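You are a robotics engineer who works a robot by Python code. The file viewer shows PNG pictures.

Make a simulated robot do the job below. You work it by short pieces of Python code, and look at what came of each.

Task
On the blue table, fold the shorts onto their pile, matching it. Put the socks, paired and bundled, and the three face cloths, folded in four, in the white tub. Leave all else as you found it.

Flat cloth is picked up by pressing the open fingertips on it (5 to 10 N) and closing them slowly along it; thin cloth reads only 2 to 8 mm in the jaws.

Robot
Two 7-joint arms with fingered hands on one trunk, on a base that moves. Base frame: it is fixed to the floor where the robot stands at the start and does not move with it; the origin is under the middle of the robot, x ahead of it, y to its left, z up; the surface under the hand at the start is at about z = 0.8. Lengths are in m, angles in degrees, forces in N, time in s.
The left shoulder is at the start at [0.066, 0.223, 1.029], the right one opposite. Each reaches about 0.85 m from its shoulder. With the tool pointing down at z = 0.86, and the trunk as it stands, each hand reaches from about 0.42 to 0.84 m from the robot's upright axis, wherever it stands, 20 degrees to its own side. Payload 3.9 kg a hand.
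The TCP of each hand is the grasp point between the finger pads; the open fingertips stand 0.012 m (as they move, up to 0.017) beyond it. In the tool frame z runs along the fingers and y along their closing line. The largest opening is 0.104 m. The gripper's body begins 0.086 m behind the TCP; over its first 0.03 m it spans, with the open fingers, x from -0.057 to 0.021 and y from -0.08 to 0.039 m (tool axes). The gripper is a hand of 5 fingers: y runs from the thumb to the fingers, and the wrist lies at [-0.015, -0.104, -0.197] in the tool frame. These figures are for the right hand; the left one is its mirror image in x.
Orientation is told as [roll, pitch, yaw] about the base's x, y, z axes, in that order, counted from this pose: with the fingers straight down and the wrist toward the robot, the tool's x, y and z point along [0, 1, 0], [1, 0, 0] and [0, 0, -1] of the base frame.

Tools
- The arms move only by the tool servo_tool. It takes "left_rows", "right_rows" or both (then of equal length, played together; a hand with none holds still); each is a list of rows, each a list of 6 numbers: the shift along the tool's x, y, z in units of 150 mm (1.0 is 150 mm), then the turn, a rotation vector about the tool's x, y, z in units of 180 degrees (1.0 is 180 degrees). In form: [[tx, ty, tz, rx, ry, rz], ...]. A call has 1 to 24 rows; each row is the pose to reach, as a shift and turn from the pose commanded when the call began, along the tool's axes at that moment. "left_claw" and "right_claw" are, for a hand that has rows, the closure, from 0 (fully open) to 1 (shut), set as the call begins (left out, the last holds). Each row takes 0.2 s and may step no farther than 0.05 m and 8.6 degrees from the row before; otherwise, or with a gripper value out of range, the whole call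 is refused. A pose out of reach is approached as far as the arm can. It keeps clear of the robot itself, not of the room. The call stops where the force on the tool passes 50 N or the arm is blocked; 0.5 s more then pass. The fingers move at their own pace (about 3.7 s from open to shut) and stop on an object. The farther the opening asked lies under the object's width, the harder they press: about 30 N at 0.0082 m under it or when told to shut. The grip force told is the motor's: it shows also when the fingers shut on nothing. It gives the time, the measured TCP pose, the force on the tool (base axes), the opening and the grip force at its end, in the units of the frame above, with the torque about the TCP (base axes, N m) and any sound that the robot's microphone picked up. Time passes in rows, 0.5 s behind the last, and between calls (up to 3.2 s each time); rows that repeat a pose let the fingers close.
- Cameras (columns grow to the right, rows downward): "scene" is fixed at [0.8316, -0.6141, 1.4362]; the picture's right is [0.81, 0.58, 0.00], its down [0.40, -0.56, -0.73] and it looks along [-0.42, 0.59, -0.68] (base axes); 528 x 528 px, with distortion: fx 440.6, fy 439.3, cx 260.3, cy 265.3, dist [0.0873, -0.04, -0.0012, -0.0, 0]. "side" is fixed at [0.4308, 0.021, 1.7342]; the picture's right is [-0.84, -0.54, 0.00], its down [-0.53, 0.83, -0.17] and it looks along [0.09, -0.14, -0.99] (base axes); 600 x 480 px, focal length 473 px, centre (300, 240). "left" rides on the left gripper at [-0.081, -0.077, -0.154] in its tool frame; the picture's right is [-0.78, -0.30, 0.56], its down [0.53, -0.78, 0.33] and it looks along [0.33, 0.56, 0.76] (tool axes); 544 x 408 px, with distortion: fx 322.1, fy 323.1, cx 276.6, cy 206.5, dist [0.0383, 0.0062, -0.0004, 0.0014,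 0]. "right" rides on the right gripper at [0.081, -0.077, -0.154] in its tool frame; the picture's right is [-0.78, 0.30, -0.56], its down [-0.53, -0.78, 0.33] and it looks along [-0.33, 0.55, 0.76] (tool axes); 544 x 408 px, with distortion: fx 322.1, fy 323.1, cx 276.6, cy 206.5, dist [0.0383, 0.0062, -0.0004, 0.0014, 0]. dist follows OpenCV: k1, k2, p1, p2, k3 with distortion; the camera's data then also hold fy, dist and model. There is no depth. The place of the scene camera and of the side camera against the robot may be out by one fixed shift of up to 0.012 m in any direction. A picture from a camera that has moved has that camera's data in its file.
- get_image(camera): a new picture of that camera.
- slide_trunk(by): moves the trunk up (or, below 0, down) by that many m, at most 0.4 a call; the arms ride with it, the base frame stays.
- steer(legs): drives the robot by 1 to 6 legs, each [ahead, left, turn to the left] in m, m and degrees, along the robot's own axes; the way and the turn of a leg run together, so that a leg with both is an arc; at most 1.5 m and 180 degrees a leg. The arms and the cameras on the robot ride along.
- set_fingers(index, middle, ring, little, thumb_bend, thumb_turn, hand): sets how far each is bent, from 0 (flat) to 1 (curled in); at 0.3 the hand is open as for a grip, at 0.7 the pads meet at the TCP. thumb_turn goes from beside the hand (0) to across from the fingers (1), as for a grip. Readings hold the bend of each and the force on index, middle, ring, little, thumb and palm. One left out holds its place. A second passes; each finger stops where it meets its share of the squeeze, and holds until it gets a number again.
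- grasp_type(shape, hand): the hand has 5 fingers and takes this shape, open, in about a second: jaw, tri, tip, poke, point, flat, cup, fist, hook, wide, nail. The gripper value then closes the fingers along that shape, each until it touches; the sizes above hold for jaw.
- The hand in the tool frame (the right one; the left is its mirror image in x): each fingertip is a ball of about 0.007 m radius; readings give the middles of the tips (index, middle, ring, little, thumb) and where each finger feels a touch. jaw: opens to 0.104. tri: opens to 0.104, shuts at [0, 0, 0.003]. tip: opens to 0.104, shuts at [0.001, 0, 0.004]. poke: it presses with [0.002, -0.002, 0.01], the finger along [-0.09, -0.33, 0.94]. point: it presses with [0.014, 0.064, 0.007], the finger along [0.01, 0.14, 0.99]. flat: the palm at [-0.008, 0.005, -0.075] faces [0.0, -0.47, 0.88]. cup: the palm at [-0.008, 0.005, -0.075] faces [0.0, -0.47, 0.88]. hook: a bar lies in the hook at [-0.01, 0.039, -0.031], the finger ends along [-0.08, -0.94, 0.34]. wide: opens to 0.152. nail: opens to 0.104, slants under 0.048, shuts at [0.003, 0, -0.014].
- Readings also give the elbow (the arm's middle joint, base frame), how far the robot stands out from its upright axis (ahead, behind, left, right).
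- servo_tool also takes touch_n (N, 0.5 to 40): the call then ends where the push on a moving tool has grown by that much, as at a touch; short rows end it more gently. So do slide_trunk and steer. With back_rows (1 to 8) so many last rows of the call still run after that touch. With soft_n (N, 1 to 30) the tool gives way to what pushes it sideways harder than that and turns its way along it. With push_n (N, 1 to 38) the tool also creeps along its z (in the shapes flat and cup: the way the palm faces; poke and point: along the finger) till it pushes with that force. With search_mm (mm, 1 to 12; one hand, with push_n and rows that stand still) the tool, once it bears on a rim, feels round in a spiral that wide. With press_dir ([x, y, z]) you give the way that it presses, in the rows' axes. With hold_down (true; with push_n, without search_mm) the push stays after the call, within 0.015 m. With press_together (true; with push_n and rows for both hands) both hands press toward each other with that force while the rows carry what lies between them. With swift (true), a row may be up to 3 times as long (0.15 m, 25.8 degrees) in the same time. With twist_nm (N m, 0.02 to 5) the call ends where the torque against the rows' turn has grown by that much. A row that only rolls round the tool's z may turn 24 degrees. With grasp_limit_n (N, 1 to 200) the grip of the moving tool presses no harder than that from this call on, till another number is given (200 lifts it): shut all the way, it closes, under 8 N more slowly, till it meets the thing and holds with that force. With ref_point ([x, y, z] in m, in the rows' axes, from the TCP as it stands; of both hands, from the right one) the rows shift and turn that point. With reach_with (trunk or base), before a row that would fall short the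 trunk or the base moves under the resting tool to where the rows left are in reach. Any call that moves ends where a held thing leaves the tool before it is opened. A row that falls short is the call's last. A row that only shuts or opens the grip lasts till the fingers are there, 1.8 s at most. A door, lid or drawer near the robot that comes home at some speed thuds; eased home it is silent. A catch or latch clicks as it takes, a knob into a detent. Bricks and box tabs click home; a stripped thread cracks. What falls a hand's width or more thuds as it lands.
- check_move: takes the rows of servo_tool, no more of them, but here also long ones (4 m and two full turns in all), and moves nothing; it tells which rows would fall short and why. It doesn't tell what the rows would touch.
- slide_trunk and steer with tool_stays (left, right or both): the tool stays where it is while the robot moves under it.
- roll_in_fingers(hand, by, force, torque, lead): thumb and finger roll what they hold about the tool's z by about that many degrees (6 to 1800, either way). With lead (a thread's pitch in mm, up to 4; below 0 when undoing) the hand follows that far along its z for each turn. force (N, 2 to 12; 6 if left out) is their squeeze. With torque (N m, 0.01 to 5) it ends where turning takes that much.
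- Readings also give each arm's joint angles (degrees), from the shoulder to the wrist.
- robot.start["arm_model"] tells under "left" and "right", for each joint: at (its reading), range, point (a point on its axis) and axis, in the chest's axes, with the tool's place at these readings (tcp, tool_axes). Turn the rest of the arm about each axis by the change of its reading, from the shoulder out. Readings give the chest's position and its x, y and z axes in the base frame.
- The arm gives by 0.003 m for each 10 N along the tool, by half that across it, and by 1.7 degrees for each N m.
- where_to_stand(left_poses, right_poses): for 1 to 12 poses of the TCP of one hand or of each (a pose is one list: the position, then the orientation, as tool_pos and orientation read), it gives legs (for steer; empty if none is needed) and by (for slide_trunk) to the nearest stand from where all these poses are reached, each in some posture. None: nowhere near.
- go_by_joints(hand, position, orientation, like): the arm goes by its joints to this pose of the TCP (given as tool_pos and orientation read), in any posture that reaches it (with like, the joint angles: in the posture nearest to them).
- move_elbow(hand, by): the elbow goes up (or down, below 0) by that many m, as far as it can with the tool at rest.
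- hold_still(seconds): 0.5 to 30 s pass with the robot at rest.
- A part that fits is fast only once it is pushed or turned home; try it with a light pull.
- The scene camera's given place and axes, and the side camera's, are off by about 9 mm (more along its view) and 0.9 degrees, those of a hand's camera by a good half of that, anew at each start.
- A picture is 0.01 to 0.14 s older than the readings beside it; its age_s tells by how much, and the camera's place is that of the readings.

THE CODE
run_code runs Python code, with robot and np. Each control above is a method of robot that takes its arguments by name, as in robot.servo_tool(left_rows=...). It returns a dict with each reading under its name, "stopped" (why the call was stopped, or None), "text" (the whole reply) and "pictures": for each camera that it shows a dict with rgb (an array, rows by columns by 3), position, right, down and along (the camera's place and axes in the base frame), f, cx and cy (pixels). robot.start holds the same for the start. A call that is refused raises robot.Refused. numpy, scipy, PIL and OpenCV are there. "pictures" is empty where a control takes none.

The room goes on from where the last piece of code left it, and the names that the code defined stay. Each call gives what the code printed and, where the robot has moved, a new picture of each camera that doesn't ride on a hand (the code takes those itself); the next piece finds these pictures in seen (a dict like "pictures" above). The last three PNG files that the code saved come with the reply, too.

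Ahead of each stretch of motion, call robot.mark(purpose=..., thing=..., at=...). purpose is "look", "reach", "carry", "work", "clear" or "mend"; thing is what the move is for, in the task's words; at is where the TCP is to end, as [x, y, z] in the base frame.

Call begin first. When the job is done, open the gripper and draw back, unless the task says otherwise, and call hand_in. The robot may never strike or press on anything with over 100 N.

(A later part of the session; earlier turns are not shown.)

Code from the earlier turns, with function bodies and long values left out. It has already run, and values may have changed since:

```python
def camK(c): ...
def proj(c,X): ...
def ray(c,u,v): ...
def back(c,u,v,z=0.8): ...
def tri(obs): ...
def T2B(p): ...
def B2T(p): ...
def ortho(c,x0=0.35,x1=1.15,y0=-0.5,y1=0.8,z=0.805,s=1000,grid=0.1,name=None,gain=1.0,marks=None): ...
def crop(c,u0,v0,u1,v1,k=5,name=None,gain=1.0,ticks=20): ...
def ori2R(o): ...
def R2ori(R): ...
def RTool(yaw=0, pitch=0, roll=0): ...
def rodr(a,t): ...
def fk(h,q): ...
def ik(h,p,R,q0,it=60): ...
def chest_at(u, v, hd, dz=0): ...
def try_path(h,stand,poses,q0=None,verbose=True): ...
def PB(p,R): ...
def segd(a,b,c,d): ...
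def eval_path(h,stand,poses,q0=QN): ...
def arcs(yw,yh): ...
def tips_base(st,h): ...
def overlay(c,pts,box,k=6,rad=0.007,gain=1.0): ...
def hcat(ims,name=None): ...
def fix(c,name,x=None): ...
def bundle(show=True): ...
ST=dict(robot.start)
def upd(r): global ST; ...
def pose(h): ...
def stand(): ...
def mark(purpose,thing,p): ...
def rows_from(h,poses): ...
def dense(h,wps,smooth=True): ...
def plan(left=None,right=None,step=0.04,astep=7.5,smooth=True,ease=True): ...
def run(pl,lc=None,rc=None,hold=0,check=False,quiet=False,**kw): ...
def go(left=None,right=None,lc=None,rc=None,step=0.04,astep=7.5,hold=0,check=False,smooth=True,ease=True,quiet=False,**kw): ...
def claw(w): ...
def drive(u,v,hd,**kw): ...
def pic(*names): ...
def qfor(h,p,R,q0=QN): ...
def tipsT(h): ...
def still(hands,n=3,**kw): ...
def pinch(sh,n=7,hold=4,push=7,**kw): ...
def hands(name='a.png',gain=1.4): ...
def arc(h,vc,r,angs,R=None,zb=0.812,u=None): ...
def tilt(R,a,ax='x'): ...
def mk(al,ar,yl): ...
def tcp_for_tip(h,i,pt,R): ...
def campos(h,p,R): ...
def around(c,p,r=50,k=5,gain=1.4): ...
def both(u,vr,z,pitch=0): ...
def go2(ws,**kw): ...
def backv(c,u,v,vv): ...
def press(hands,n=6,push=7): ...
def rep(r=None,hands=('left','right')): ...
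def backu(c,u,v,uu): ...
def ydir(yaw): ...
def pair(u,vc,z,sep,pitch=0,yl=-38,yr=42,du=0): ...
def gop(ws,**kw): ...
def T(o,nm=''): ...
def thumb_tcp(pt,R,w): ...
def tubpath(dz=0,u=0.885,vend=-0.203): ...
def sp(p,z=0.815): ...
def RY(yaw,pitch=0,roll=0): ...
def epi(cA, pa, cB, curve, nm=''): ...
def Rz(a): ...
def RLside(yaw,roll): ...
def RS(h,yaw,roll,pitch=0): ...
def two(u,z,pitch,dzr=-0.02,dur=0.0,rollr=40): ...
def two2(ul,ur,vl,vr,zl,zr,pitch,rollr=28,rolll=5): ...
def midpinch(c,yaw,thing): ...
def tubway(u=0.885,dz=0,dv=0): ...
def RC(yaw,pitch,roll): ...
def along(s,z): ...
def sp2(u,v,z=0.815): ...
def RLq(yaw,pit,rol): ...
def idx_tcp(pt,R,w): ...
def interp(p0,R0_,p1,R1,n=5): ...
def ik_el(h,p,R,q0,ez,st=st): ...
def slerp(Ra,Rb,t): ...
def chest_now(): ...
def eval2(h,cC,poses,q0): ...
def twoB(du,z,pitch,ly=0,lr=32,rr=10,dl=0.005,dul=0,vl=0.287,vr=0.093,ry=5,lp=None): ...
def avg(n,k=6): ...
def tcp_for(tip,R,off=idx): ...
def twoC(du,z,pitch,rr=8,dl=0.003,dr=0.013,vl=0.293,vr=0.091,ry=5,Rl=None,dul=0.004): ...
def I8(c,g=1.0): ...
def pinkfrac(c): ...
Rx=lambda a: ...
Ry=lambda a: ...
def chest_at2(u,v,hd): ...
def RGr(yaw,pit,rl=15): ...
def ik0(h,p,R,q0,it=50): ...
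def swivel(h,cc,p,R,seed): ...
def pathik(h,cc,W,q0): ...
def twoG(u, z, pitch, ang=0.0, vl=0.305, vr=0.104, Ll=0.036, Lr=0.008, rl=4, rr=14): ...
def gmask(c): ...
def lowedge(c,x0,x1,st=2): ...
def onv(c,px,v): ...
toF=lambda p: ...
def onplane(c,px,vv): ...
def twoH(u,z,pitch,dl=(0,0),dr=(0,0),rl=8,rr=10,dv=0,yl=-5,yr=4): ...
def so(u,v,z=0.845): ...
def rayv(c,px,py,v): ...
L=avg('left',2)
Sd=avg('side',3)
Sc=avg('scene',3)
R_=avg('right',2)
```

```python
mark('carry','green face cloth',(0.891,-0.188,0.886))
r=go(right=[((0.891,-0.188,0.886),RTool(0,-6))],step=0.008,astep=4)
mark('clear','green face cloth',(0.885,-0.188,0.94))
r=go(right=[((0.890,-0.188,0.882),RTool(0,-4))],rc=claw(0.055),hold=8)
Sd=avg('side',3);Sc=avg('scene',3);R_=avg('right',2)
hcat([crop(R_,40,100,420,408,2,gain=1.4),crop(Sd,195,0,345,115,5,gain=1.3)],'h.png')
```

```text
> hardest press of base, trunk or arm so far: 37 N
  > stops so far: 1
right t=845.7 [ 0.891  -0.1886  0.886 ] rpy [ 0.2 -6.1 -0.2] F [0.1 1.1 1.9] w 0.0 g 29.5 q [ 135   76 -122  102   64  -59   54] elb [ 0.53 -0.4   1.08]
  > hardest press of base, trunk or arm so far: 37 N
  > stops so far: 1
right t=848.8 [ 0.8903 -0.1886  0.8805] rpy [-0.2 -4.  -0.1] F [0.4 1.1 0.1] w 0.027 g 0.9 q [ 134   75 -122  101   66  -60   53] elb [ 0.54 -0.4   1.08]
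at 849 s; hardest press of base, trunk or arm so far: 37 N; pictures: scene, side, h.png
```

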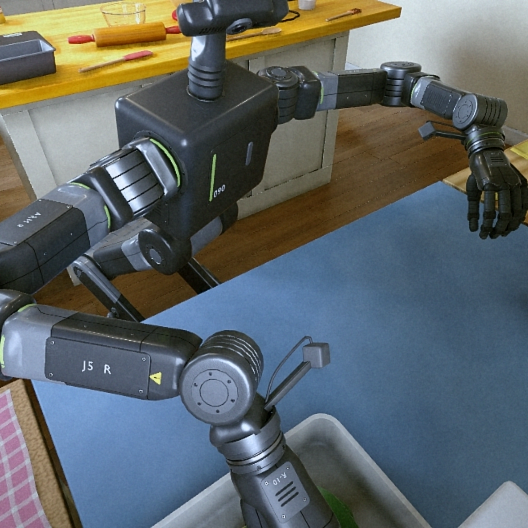

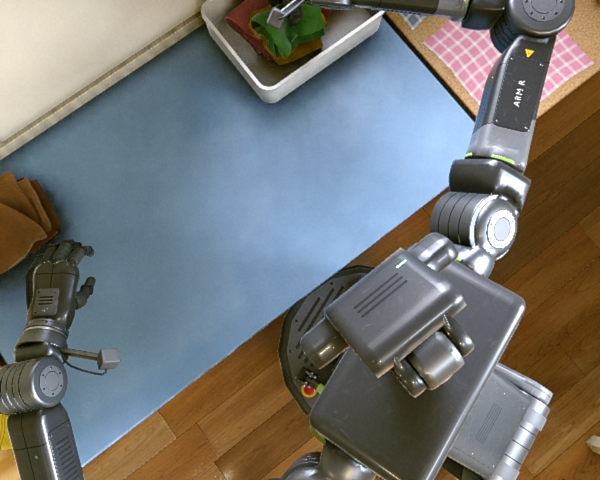

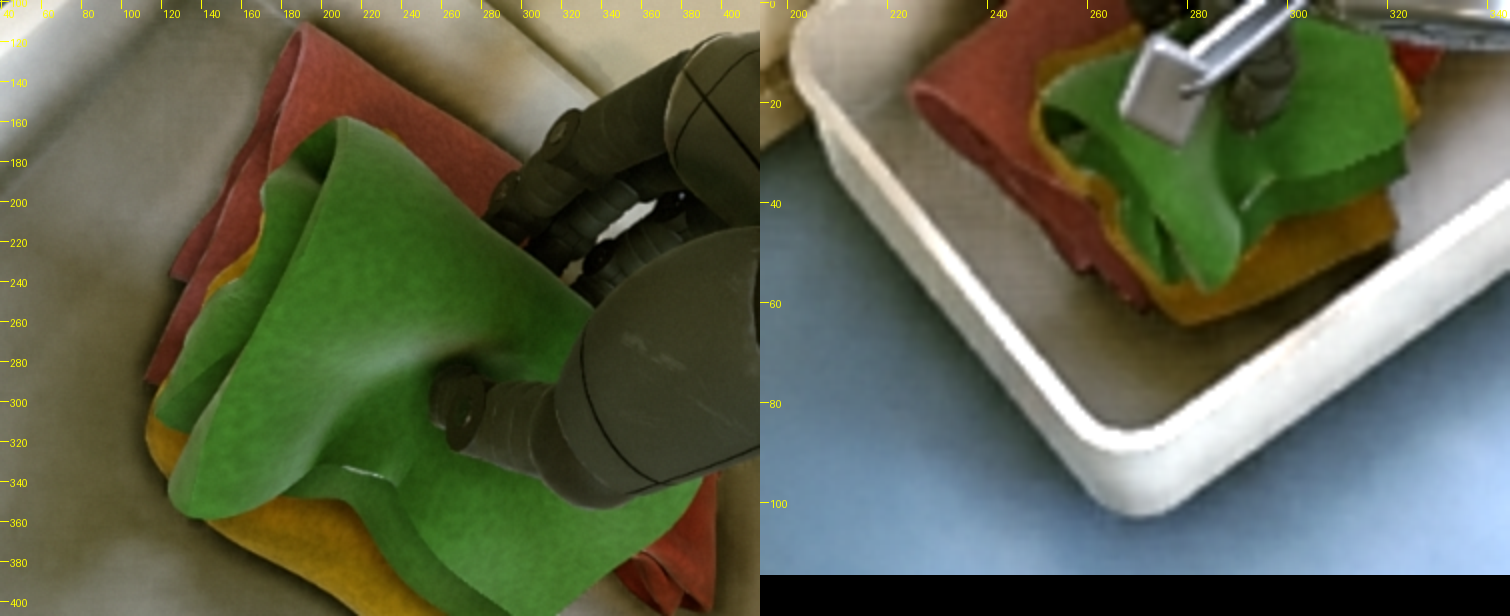

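```python
Sd=avg('side',3);R_=avg('right',3)
hcat([crop(R_,40,60,420,408,2,gain=1.6),crop(Sd,215,0,345,105,6,gain=1.3)],'h.png')
print(ST['right_gripper_width'],ST['right_finger forces'],tipsT('right'))
```

```text
0.027 [0.1, 0.1, 0.0, 0.0, 0.0, 0.0] [[ 0.91025035 -0.18267601  0.87766357]
 [ 0.91008132 -0.19997389  0.87821561]
 [ 0.90501049 -0.2157524   0.88152701]
 [ 0.90653582 -0.2317131   0.89372083]
 [ 0.8664243  -0.18869845  0.87492177]]
at 849 s; hardest press of base, trunk or arm so far: 37 N; pictures: h.png
```

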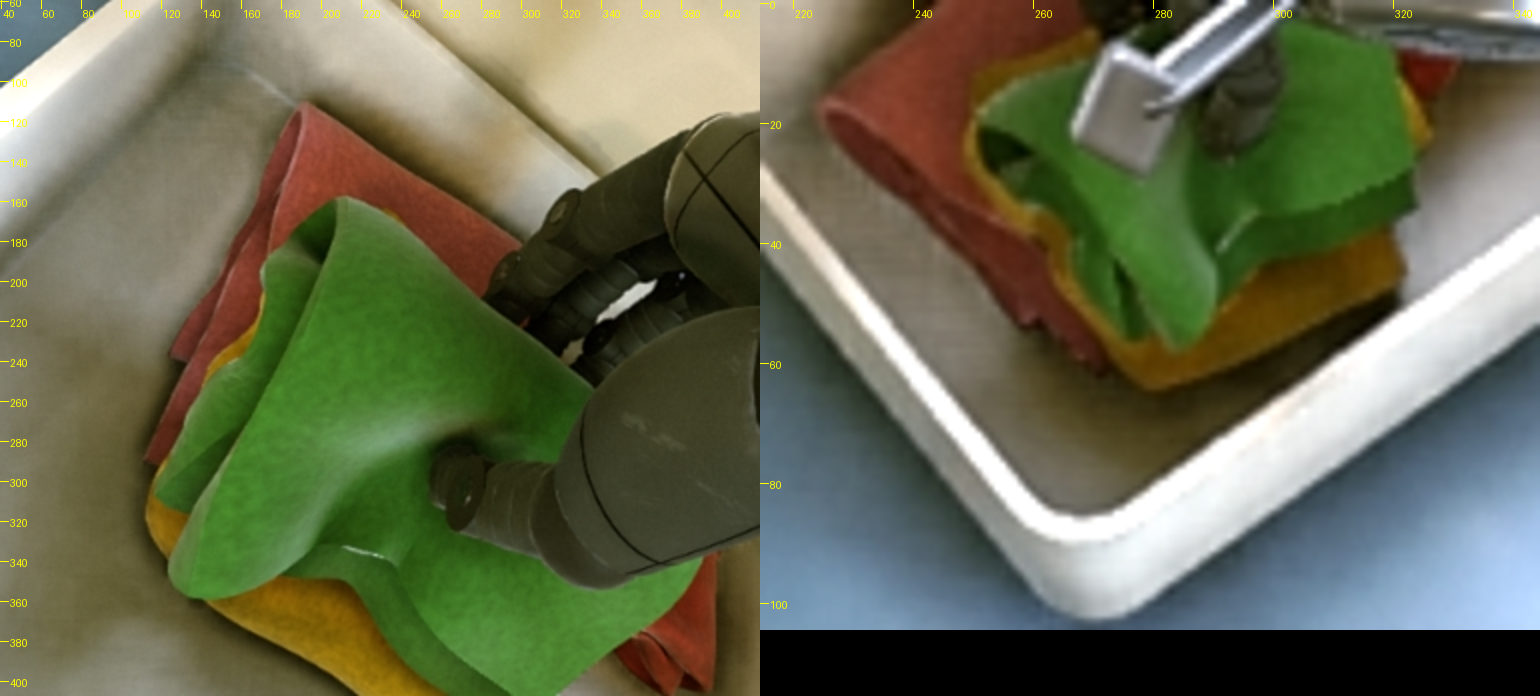

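```python
mark('work','green face cloth',(0.890,-0.188,0.873))
r=go(right=[((0.890,-0.188,0.873),RTool(0,-3))],rc=claw(0.062),step=0.003,hold=3)
Sd=avg('side',3);R_=avg('right',3)
hcat([crop(R_,40,60,420,408,2,gain=1.6),crop(Sd,215,0,345,105,6,gain=1.3)],'h.png')
print(ST['right_gripper_width'],ST['right_finger forces'],tipsT('right'))
```

```text
> hardest press of base, trunk or arm so far: 37 N
  > stops so far: 1
right t=850.4 [ 0.8896 -0.1881  0.8725] rpy [-0.  -2.7 -0.2] F [-0.1  0.9 -0.2] w 0.0635 g 0.0 q [ 133   75 -123  100   67  -60   52] elb [ 0.54 -0.39  1.08]
0.0635 [0.1, 0.1, 0.1, 0.1, 0.0, 0.0] [[ 0.92645257 -0.18166466  0.87033314]
 [ 0.92802774 -0.19907026  0.86960939]
 [ 0.92864896 -0.21657254  0.87424668]
 [ 0.92870367 -0.23117282  0.88686567]
 [ 0.85119684 -0.187402    0.86718558]]
at 850 s; hardest press of base, trunk or arm so far: 37 N; pictures: scene, side, h.png
```

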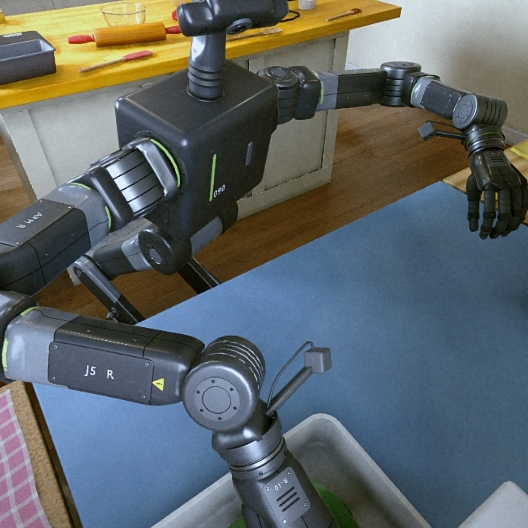

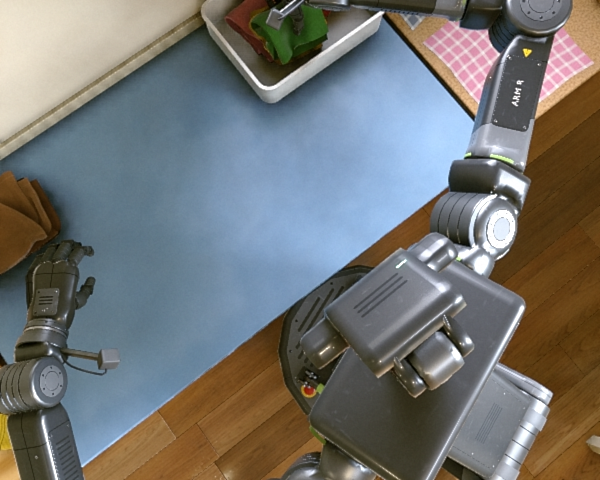

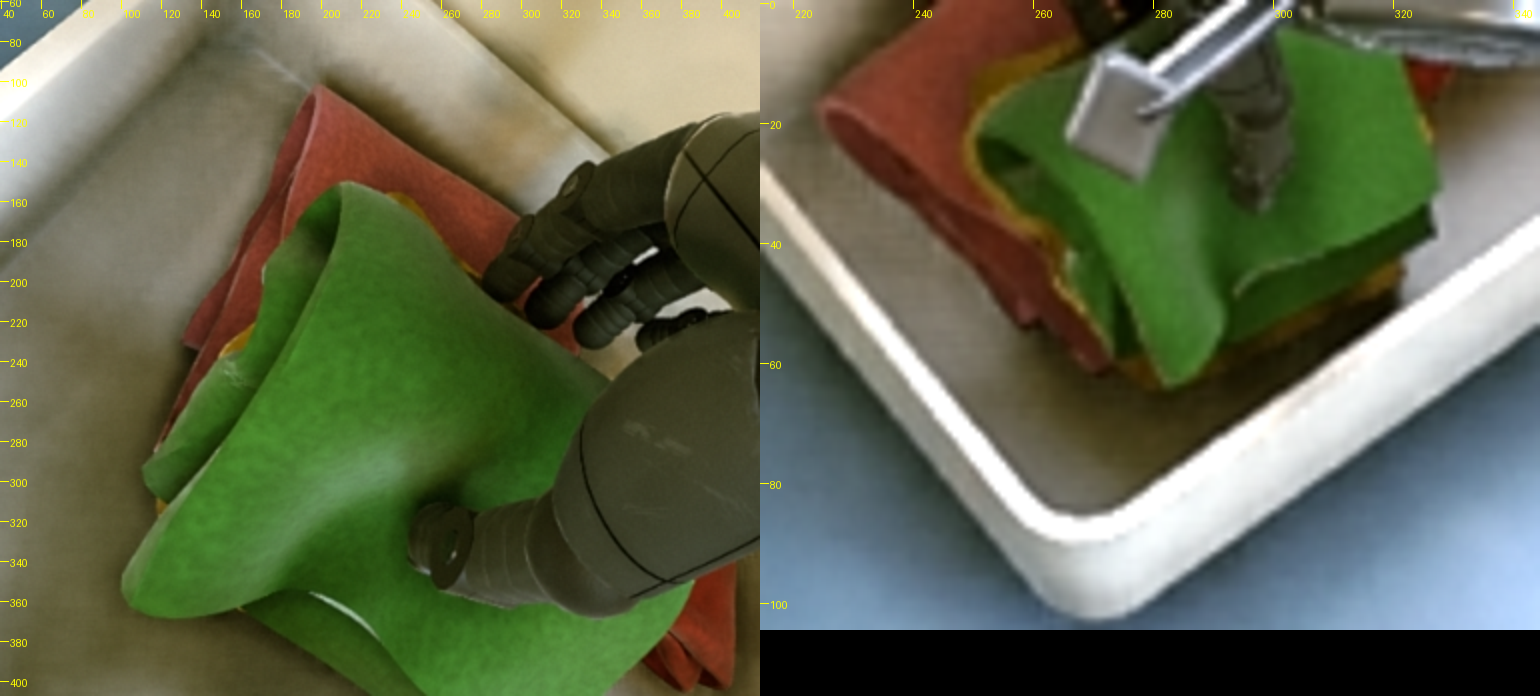

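```python
mark('clear','green face cloth',(0.84,-0.16,0.96))
r=go(right=[((0.888,-0.188,0.915),RTool(0,-3)),((0.87,-0.18,0.945),RTool(0,-3)),((0.84,-0.16,0.96),RTool(0,-3))],step=0.02)
```

```text
> hardest press of base, trunk or arm so far: 37 N
  > stops so far: 1
right t=852.2 [ 0.8396 -0.16    0.9598] rpy [ 0.1 -3.4  0.3] F [ 0.1  1.1 -0.7] w 0.0635 g 0.0 q [ 141   76 -114  110   72  -76   54] elb [ 0.53 -0.4   1.09]
at 852 s; hardest press of base, trunk or arm so far: 37 N; pictures: scene, side
```

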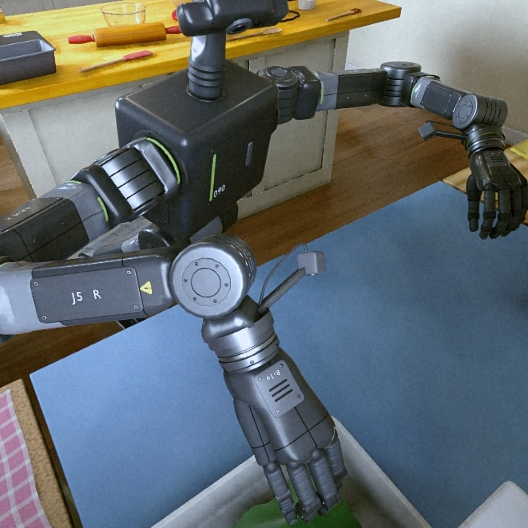

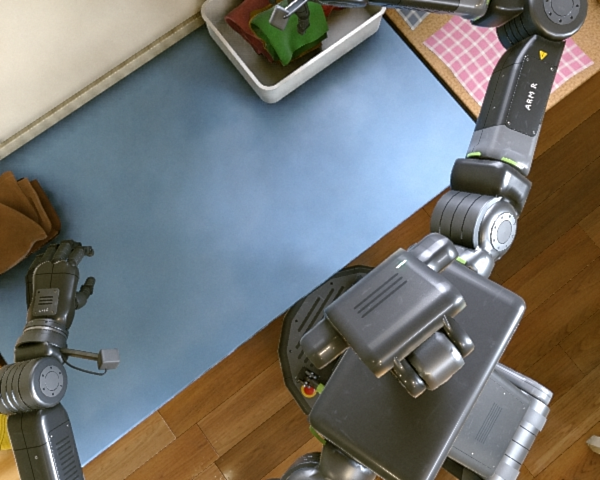

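```python
Sd=avg('side',3);R_=avg('right',3);Sc=avg('scene',3)
hcat([crop(R_,100,60,500,408,2,gain=1.6),crop(Sd,215,0,345,105,6,gain=1.3)],'h.png')
crop(Sc,150,400,450,528,4,gain=1.3,name='h2.png')
```

```text
at 852 s; hardest press of base, trunk or arm so far: 37 N; pictures: h.png, h2.png
```

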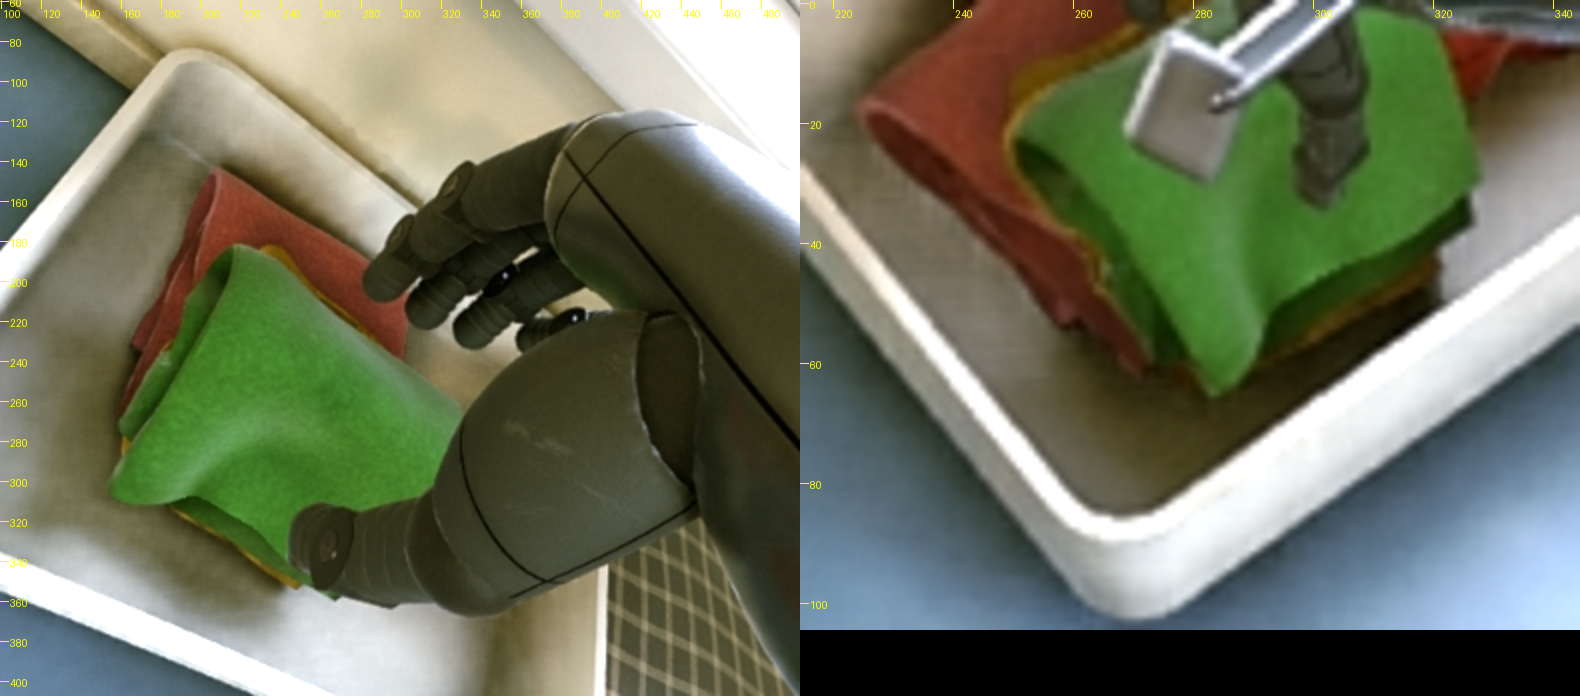

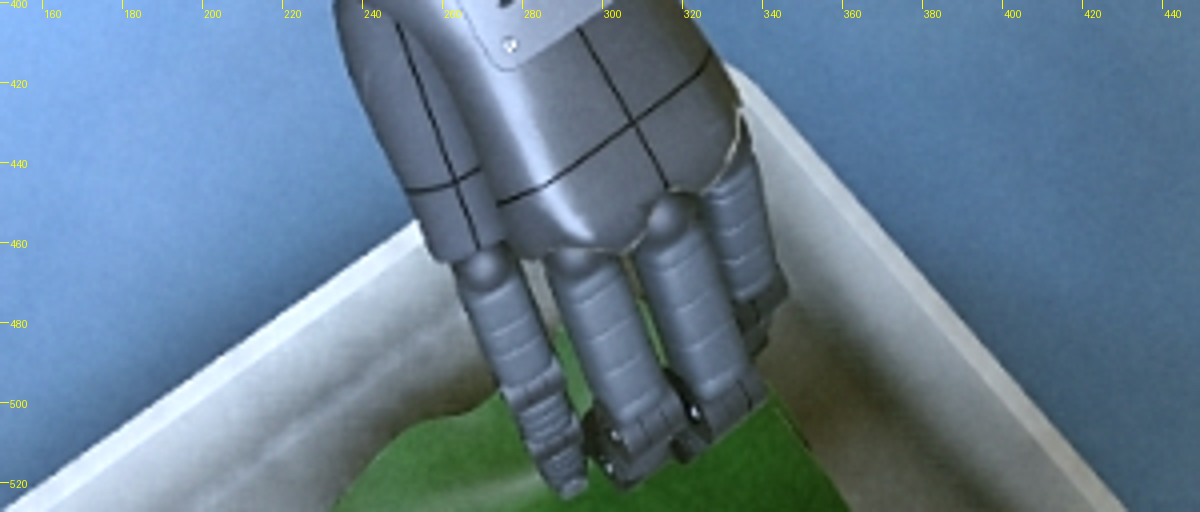

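```python
print(T([(R_,156,307),(Sd,283.5,65)],'NL top'))
print(T([(R_,216,184),(Sd,251,22)],'FL'))
print(T([(R_,267,359),(Sd,326,37)],'NR 2nd'))
print(T([(R_,208,143),(Sd,224.5,18)],'pink FL'))
print(T([(R_,161,275),(Sd,273,59)],'NL bot'))
print(B2T(R_['position']),B2T(Sd['position']),B2T(Sc['position']))
ortho(Sd,0.76,1.03,-0.32,-0.04,z=0.87,s=2400,gain=1.3,name='o1.png')
ortho(Sc,0.76,1.03,-0.32,-0.04,z=0.87,s=2400,gain=1.3,name='o2.png')
ortho(R_,0.76,1.03,-0.32,-0.04,z=0.87,s=2400,gain=1.3,name='o3.png')
```

```text
NL top [ 0.817 -0.129  0.851] [[-2.2, -3.5], [1.4, -0.2]]
[ 0.81669886 -0.12922981  0.85059166]
FL [ 0.924 -0.126  0.867] [[1.4, -0.7], [0.1, 0.7]]
[ 0.9238212  -0.12577863  0.86673743]
NR 2nd [ 0.819 -0.238  0.841] [[0.3, -0.1], [-0.0, 0.1]]
[ 0.81918356 -0.23759483  0.84071023]
pink FL [ 0.998 -0.105  0.817] [[-0.4, 0.1], [0.0, -0.2]]
[ 0.99821822 -0.10463333  0.81723298]
NL bot [ 0.841 -0.122  0.847] [[-1.5, -4.9], [1.9, 0.3]]
[ 0.84057078 -0.12171374  0.84706889]
[ 0.7556625  -0.08504163  1.09551239] [0.39291098 0.16715808 1.72881467] [ 0.98820675 -0.30760768  1.43343043]
at 852 s; hardest press of base, trunk or arm so far: 37 N; pictures: o1.png, o2.png, o3.png
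```

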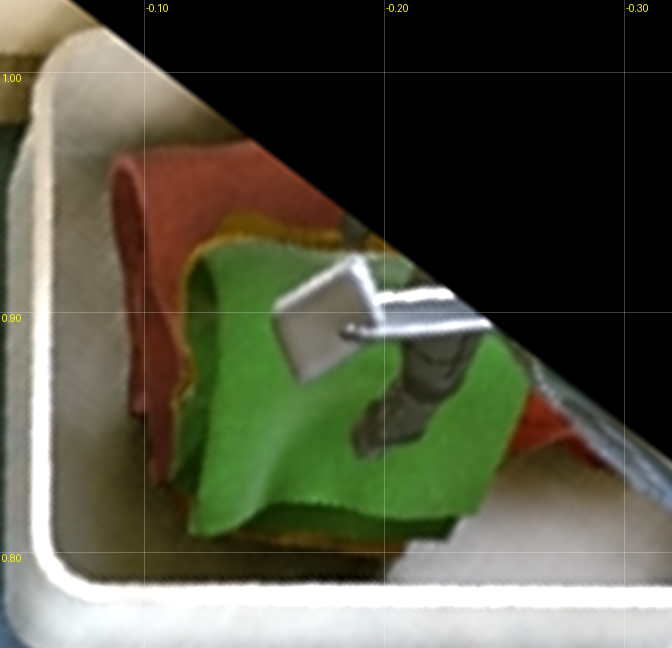

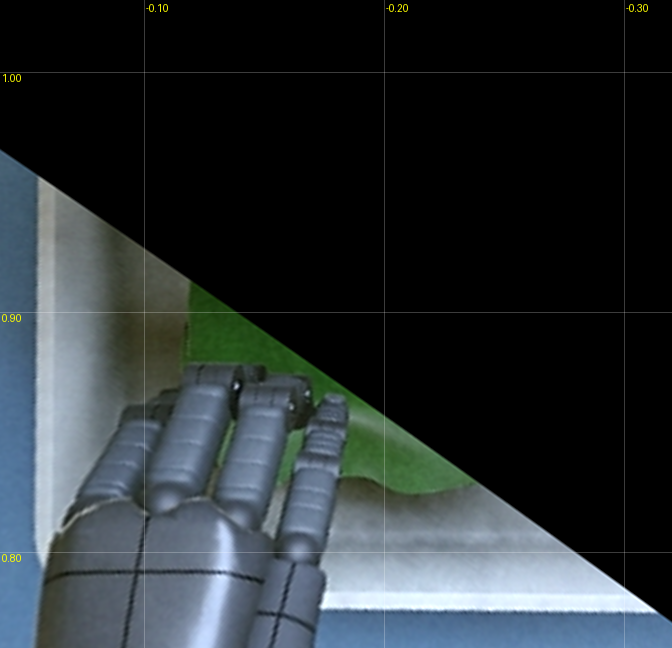

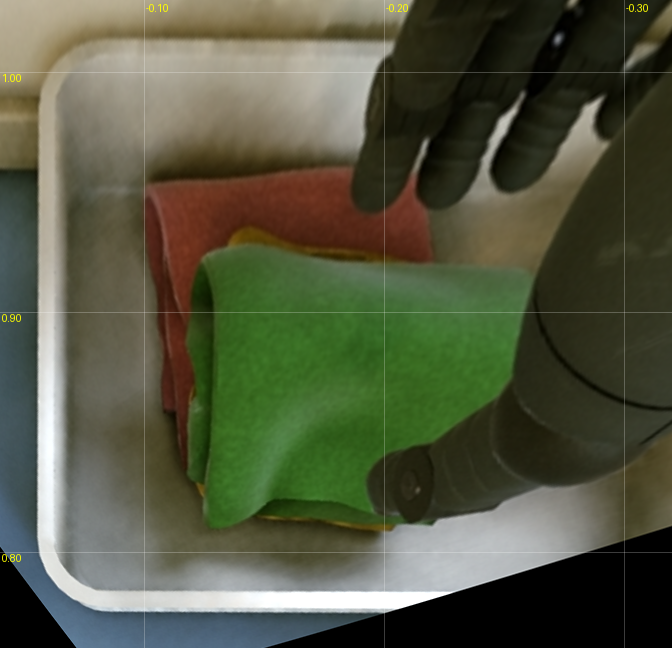

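```python
ch=chest_now()
for end in [((0.70,-0.08,0.98),RTool(5,-15)),((0.70,-0.06,0.97),RTool(10,-10)),((0.68,-0.12,0.98),RTool(15,-10)),((0.70,-0.15,0.98),RTool(10,-15)),((0.70,-0.05,0.97),RTool(20,-20))]:
    w=[((0.78,-0.14,0.975),RTool(5,-8)),end]
    print(end[0],pathik('right',ch,[(np.array(p),R0) for p,R0 in w],ST['right_joint angles']))
for end in [((0.63,0.42,0.98),RTool(-35,-20)),((0.62,0.40,0.98),RTool(-25,-15))]:
    print(end[0],pathik('left',ch,[(np.array(end[0]),end[1])],ST['left_joint angles']))
```

```text
(0.7, -0.08, 0.98) ('fail at', array([ 0.7 , -0.08,  0.98]), array([ 148.,   77., -109.,  142.,   66.,  -88.,   79.]))
(0.7, -0.06, 0.97) (np.float64(3.4), array([ 0.53, -0.4 ,  1.11]), 'min elb z 1.07', array([ 147.,   74., -110.,  141.,   71.,  -84.,   76.]))
(0.68, -0.12, 0.98) ('fail at', array([ 0.68, -0.12,  0.98]), array([ 152.,   91., -106.,  142.,   78.,  -85.,   55.]))
(0.7, -0.15, 0.98) ('fail at', array([ 0.7 , -0.15,  0.98]), array([ 151.,   97., -107.,  142.,   70.,  -85.,   54.]))
(0.7, -0.05, 0.97) ('fail at', array([ 0.711, -0.065,  0.972]), array([ 146.,   83., -111.,  142.,   62.,  -74.,   66.]))
(0.63, 0.42, 0.98) (np.float64(35.7), array([0.23, 0.61, 1.03]), 'min elb z 1.01', array([ 99.,  68., -69., 108., 109., -53., -16.]))
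(0.62, 0.4, 0.98) (np.float64(27.7), array([0.23, 0.61, 1.05]), 'min elb z 1.02', array([105.,  67., -73., 116.,  94., -56.,   8.]))
at 852 s; hardest press of base, trunk or arm so far: 37 N; pictures: none, as the robot has not moved
```

```python
for end in [((0.73,0.0,0.98),RTool(15,-5)),((0.72,0.02,0.98),RTool(10,-5)),((0.72,-0.02,0.98),RTool(5,-5)),((0.73,-0.02,0.98),RTool(0,-12)),((0.70,0.03,0.98),RTool(10,0))]:
    w=[((0.79,-0.11,0.975),RTool(3,-5)),end]
    print(end[0],pathik('right',ch,[(np.array(p),R0) for p,R0 in w],ST['right_joint angles']))
```

```text
(0.73, 0.0, 0.98) (np.float64(16.3), array([ 0.57, -0.34,  1.15]), 'min elb z 1.09', array([ 143.,   60., -109.,  128.,   77.,  -78.,   73.]))
(0.72, 0.02, 0.98) (np.float64(16.0), array([ 0.58, -0.32,  1.16]), 'min elb z 1.09', array([ 143.,   54., -108.,  128.,   77.,  -82.,   83.]))
(0.72, -0.02, 0.98) (np.float64(13.5), array([ 0.57, -0.35,  1.15]), 'min elb z 1.09', array([ 144.,   60., -109.,  131.,   76.,  -86.,   83.]))
(0.73, -0.02, 0.98) (np.float64(10.3), array([ 0.57, -0.34,  1.15]), 'min elb z 1.09', array([ 144.,   59., -110.,  134.,   68.,  -89.,   92.]))
(0.7, 0.03, 0.98) (np.float64(17.4), array([ 0.59, -0.31,  1.17]), 'min elb z 1.09', array([ 143.,   51., -107.,  127.,   83.,  -83.,   83.]))
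at 852 s; hardest press of base, trunk or arm so far: 37 N; pictures: none, as the robot has not moved
```

```python
print(pathik('left',ch,[(np.array((0.63,0.40,0.97)),RTool(-35,-35))],ST['left_joint angles']))
mark('clear','white tub',(0.72,0.02,0.98))
r=go(right=[((0.79,-0.11,0.975),RTool(3,-5)),((0.72,0.02,0.98),RTool(10,-5))],left=[((0.665,0.395,0.945),RTool(-35,-29)),((0.63,0.40,0.97),RTool(-35,-35))],rc=0,lc=0,step=0.025)
```

```text
(np.float64(28.5), array([0.19, 0.62, 1.01]), 'min elb z 1.01', array([ 86.,  74., -65., 116., 116., -32., -26.]))
  > hardest press of base, trunk or arm so far: 37 N
  > stops so far: 1
left t=855.3 [0.6302 0.3991 0.9707] rpy [  0.  -35.1 -34.9] F [-0.   0.4  1. ] w 0.098 g 0.1 q [ 86  74 -64 116 115 -32 -25] elb [0.19 0.61 1.01]
right t=855.3 [0.72   0.0205 0.981 ] rpy [ 0.1 -4.8  9.9] F [-0.   0.6 -0.6] w 0.0984 g 0.0 q [ 144   54 -109  128   78  -82   83] elb [ 0.58 -0.32  1.17]
at 855 s; hardest press of base, trunk or arm so far: 37 N; pictures: scene, side
```

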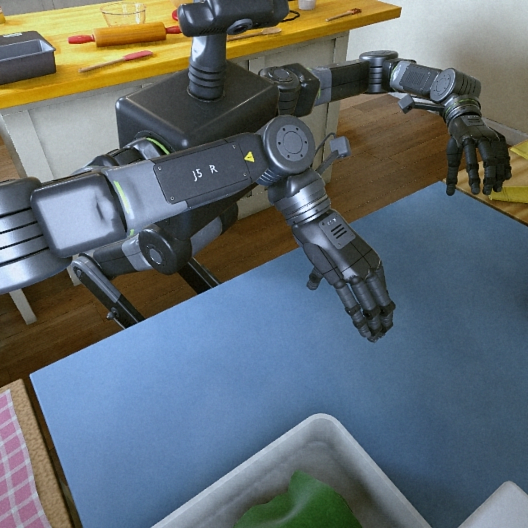

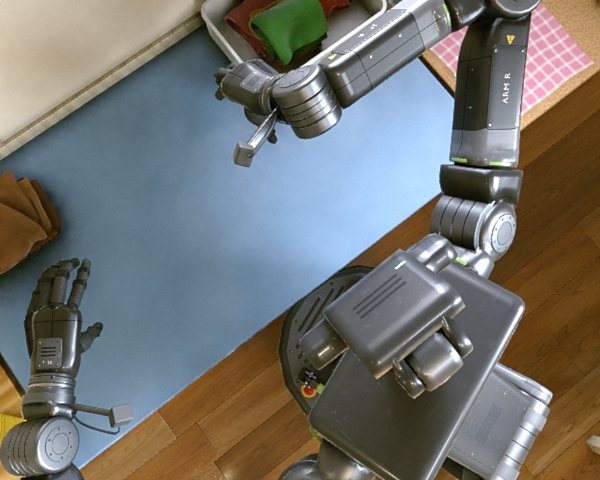

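```python
Sd=avg('side',4);R_=avg('right',4);Sc=avg('scene',4);L=avg('left',4)
hcat([crop(Sd,195,0,395,110,5,gain=1.3),crop(Sc,150,400,450,528,3,gain=1.3)],'h.png')
hcat([crop(L,0,0,544,408,1,gain=1.4),crop(R_,0,0,544,408,1,gain=1.4)],'h2.png')
ortho(Sd,0.42,1.04,-0.40,0.70,z=0.82,s=1300,gain=1.3,name='o1.png')
```

```text
at 858 s; hardest press of base, trunk or arm so far: 37 N; pictures: h.png, h2.png, o1.png
```

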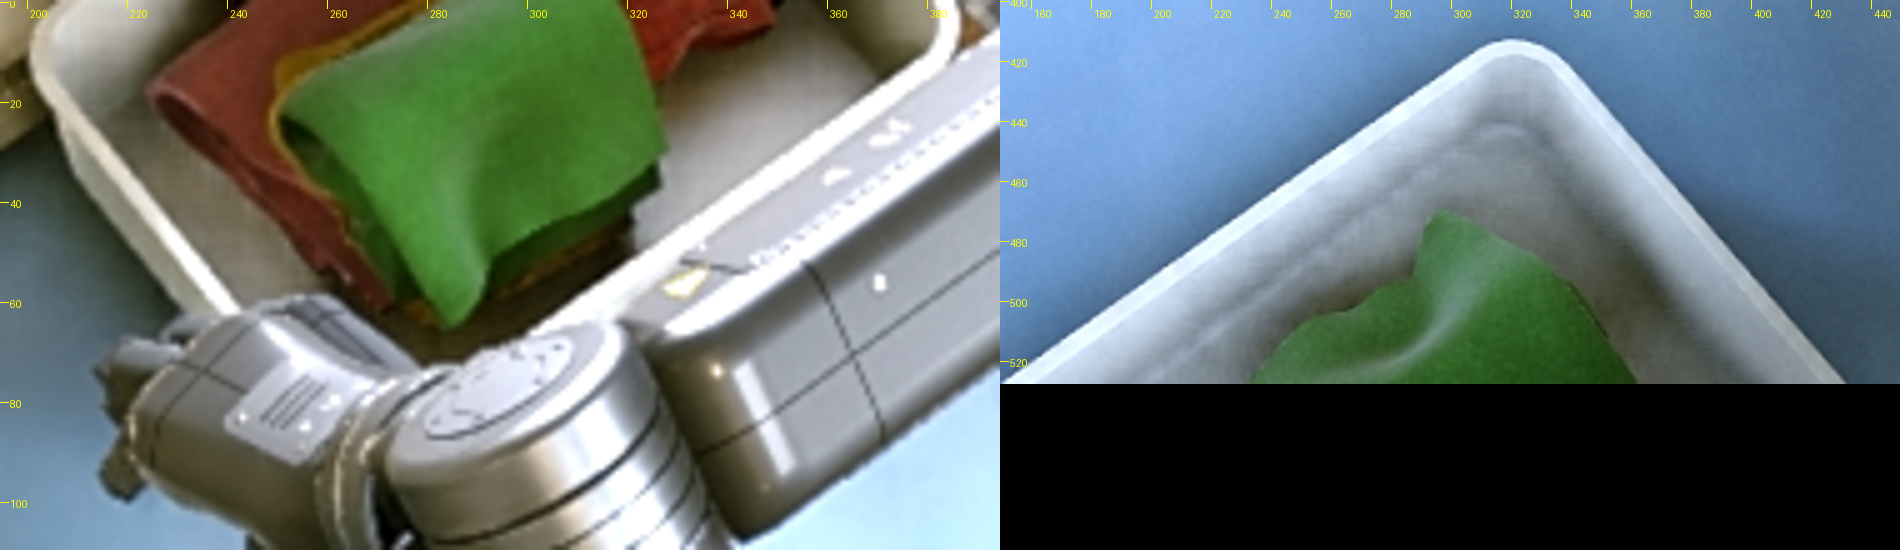

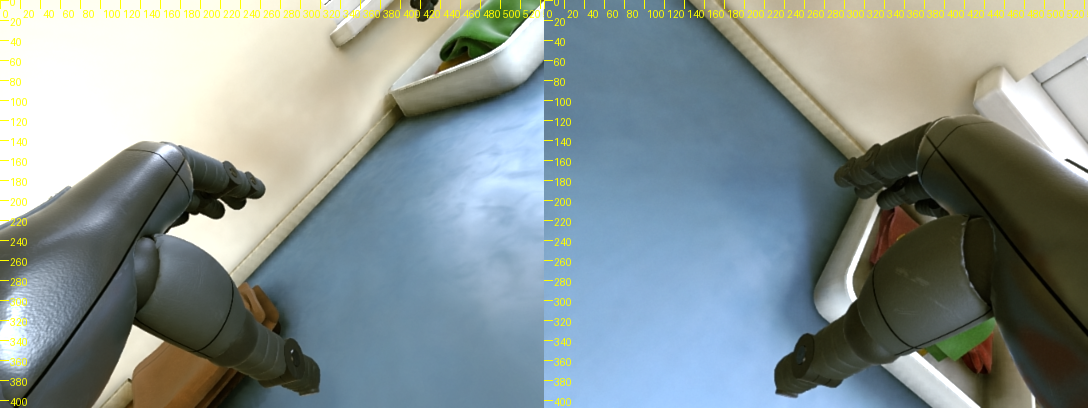

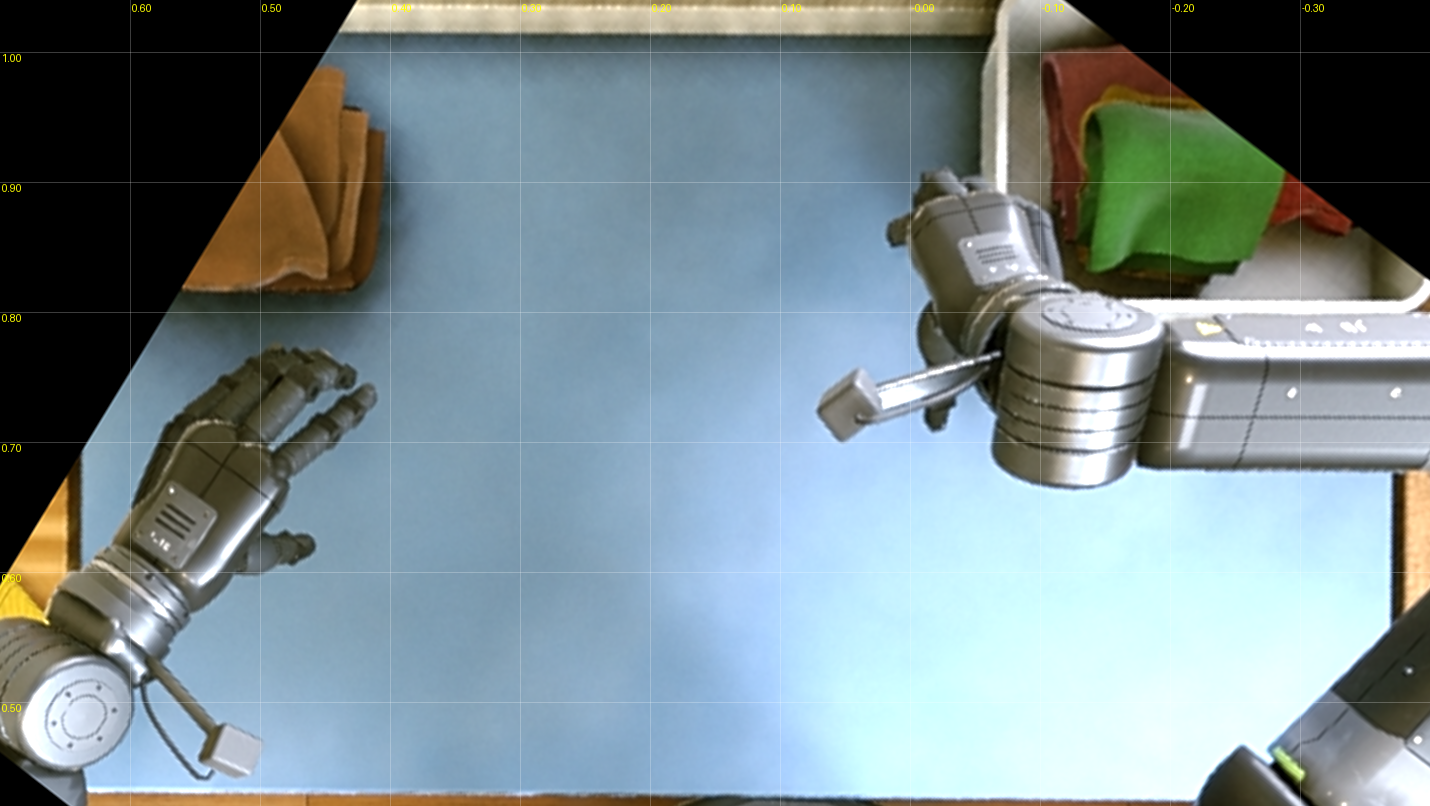

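```python
L=avg('left',8)
crop(L,400,0,544,110,9,gain=1.25,name='h.png')
for v in (-0.13,-0.16,-0.19,-0.25):
    print(v,[(px,rayv(L,*px,v).round(3)) for px in [(441,50),(465,27),(490,10)]])
for p in [(0.88,-0.19,0.87),(0.88,-0.19,0.89),(0.88,-0.19,0.91),(0.92,-0.13,0.87),(0.82,-0.13,0.86),(0.79,-0.06,0.87),(1.0,-0.06,0.87)]:
    print(p,np.round(proj(L,T2B(np.array(p))),1))
```

```text
-0.13 [((441, 50), array([ 0.916, -0.13 ,  0.882])), ((465, 27), array([ 0.861, -0.13 ,  0.901])), ((490, 10), array([ 0.818, -0.13 ,  0.907]))]
-0.16 [((441, 50), array([ 0.941, -0.16 ,  0.873])), ((465, 27), array([ 0.883, -0.16 ,  0.892])), ((490, 10), array([ 0.838, -0.16 ,  0.899]))]
-0.19 [((441, 50), array([ 0.966, -0.19 ,  0.864])), ((465, 27), array([ 0.905, -0.19 ,  0.884])), ((490, 10), array([ 0.857, -0.19 ,  0.891]))]
-0.25 [((441, 50), array([ 1.016, -0.25 ,  0.845])), ((465, 27), array([ 0.949, -0.25 ,  0.868])), ((490, 10), array([ 0.897, -0.25 ,  0.875]))]
(0.88, -0.19, 0.87) [[481.7  27.6]]
(0.88, -0.19, 0.89) [[477.1  17.3]]
(0.88, -0.19, 0.91) [[472.3   6.8]]
(0.92, -0.13, 0.87) [[441.9  56.7]]
(0.82, -0.13, 0.86) [[500.7  38. ]]
(0.79, -0.06, 0.87) [[492.6  51.9]]
(1.0, -0.06, 0.87) [[387.9  91.7]]
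at 861 s; hardest press of base, trunk or arm so far: 37 N; pictures: h.png
```

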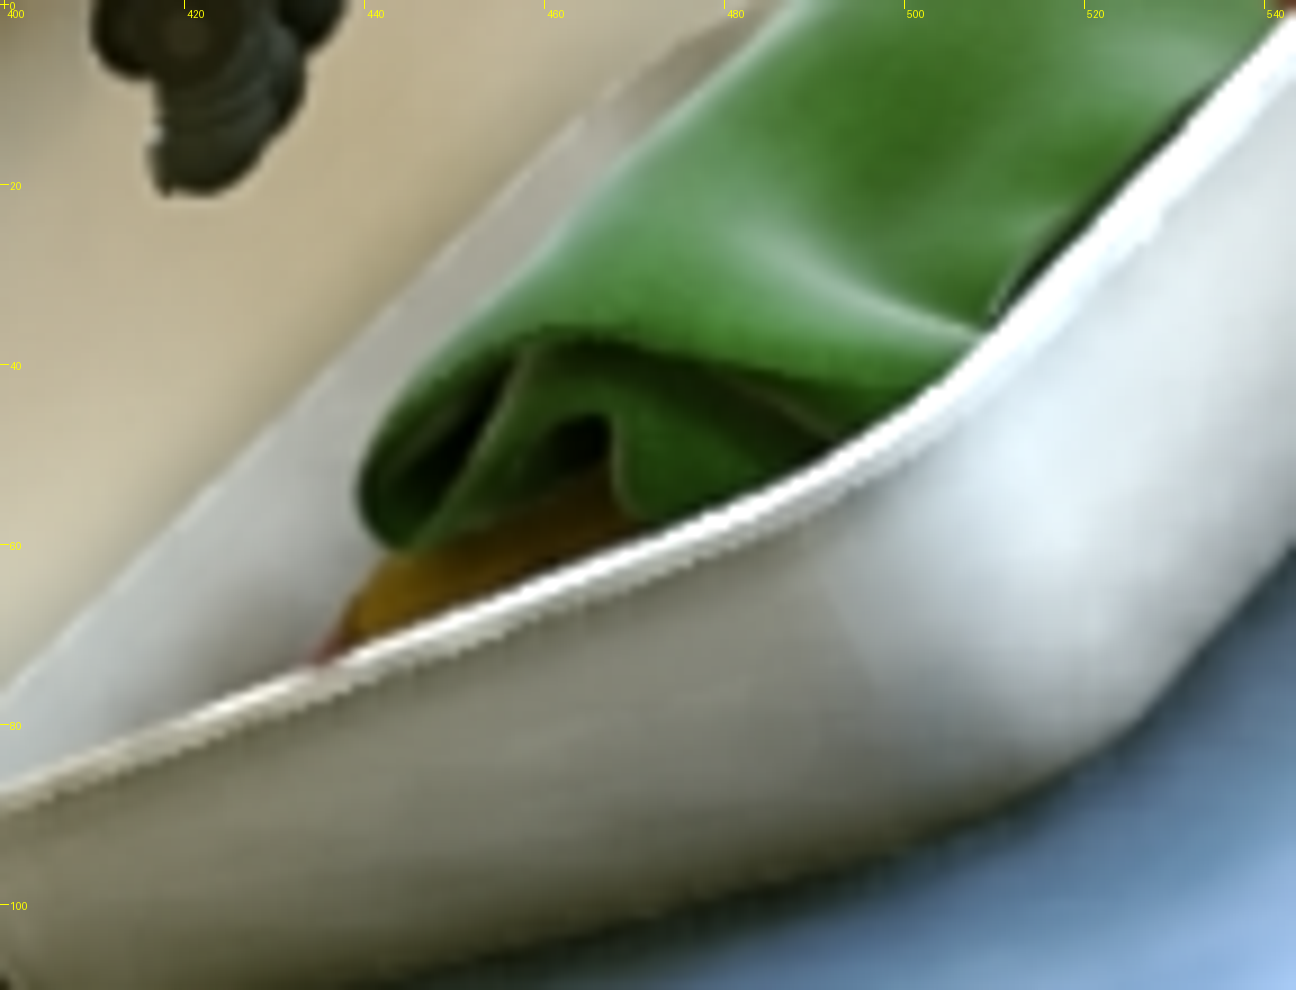

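```python
for nm,px in dict(under=(465,46),nearfoot=(470,57),farfoot=(444,60),farapex=(439,53),topedge=(462,35),yel_top=(466,52),yel_far=(438,66)).items():
    print(nm,rayv(L,*px,-0.125).round(3))
for px in [(460,28),(470,16),(480,7),(486,0)]:
    print(px,[rayv(L,*px,v).round(3) for v in (-0.16,-0.2,-0.25)])
ch=chest_now()
for yaw,pit in [(90,0),(80,0),(70,0),(90,10)]:
    w=[((0.79,-0.08,0.975),RTool(45,0)),((0.86,-0.17,0.95),RTool(yaw,pit)),((0.878,-0.19,0.905),RTool(yaw,pit)),((0.90,-0.19,0.875),RTool(yaw,pit))]
    print(yaw,pit,pathik('right',ch,[(np.array(p),R0) for p,R0 in w],ST['right_joint angles']))
ortho(Sd,0.76,1.03,-0.32,-0.04,z=0.885,s=2400,gain=1.5,name='o1.png')
ortho(Sc,0.76,1.03,-0.32,-0.04,z=0.875,s=2400,gain=1.5,name='o2.png')
```

```text
under [ 0.87  -0.125  0.873]
nearfoot [ 0.871 -0.125  0.851]
farfoot [ 0.915 -0.125  0.864]
farapex [ 0.917 -0.125  0.88 ]
topedge [ 0.867 -0.125  0.892]
yel_top [ 0.873 -0.125  0.862]
yel_far [ 0.931 -0.125  0.858]
(460, 28) [array([ 0.891, -0.16 ,  0.895]), array([ 0.921, -0.2  ,  0.884]), array([ 0.959, -0.25 ,  0.87 ])]
(470, 16) [array([ 0.868, -0.16 ,  0.905]), array([ 0.897, -0.2  ,  0.895]), array([ 0.932, -0.25 ,  0.883])]
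(480, 7) [array([ 0.849, -0.16 ,  0.911]), array([ 0.876, -0.2  ,  0.901]), array([ 0.91 , -0.25 ,  0.889])]
(486, 0) [array([ 0.837, -0.16 ,  0.916]), array([ 0.864, -0.2  ,  0.907]), array([ 0.896, -0.25 ,  0.895])]
90 0 (np.float64(17.3), array([ 0.61, -0.32,  1.07]), 'min elb z 1.07', array([ 114.,   58., -107.,   47.,  136.,  -85.,  -83.]))
80 0 (np.float64(17.3), array([ 0.6 , -0.34,  1.07]), 'min elb z 1.07', array([ 116.,   62., -108.,   56.,  133.,  -77.,  -72.]))
70 0 (np.float64(17.2), array([ 0.58, -0.36,  1.07]), 'min elb z 1.07', array([ 118.,   66., -109.,   63.,  129.,  -69.,  -60.]))
90 10 (np.float64(17.2), array([ 0.62, -0.31,  1.08]), 'min elb z 1.08', array([ 117.,   56., -108.,   51.,  126.,  -85.,  -77.]))
at 861 s; hardest press of base, trunk or arm so far: 37 N; pictures: o1.png, o2.png
```

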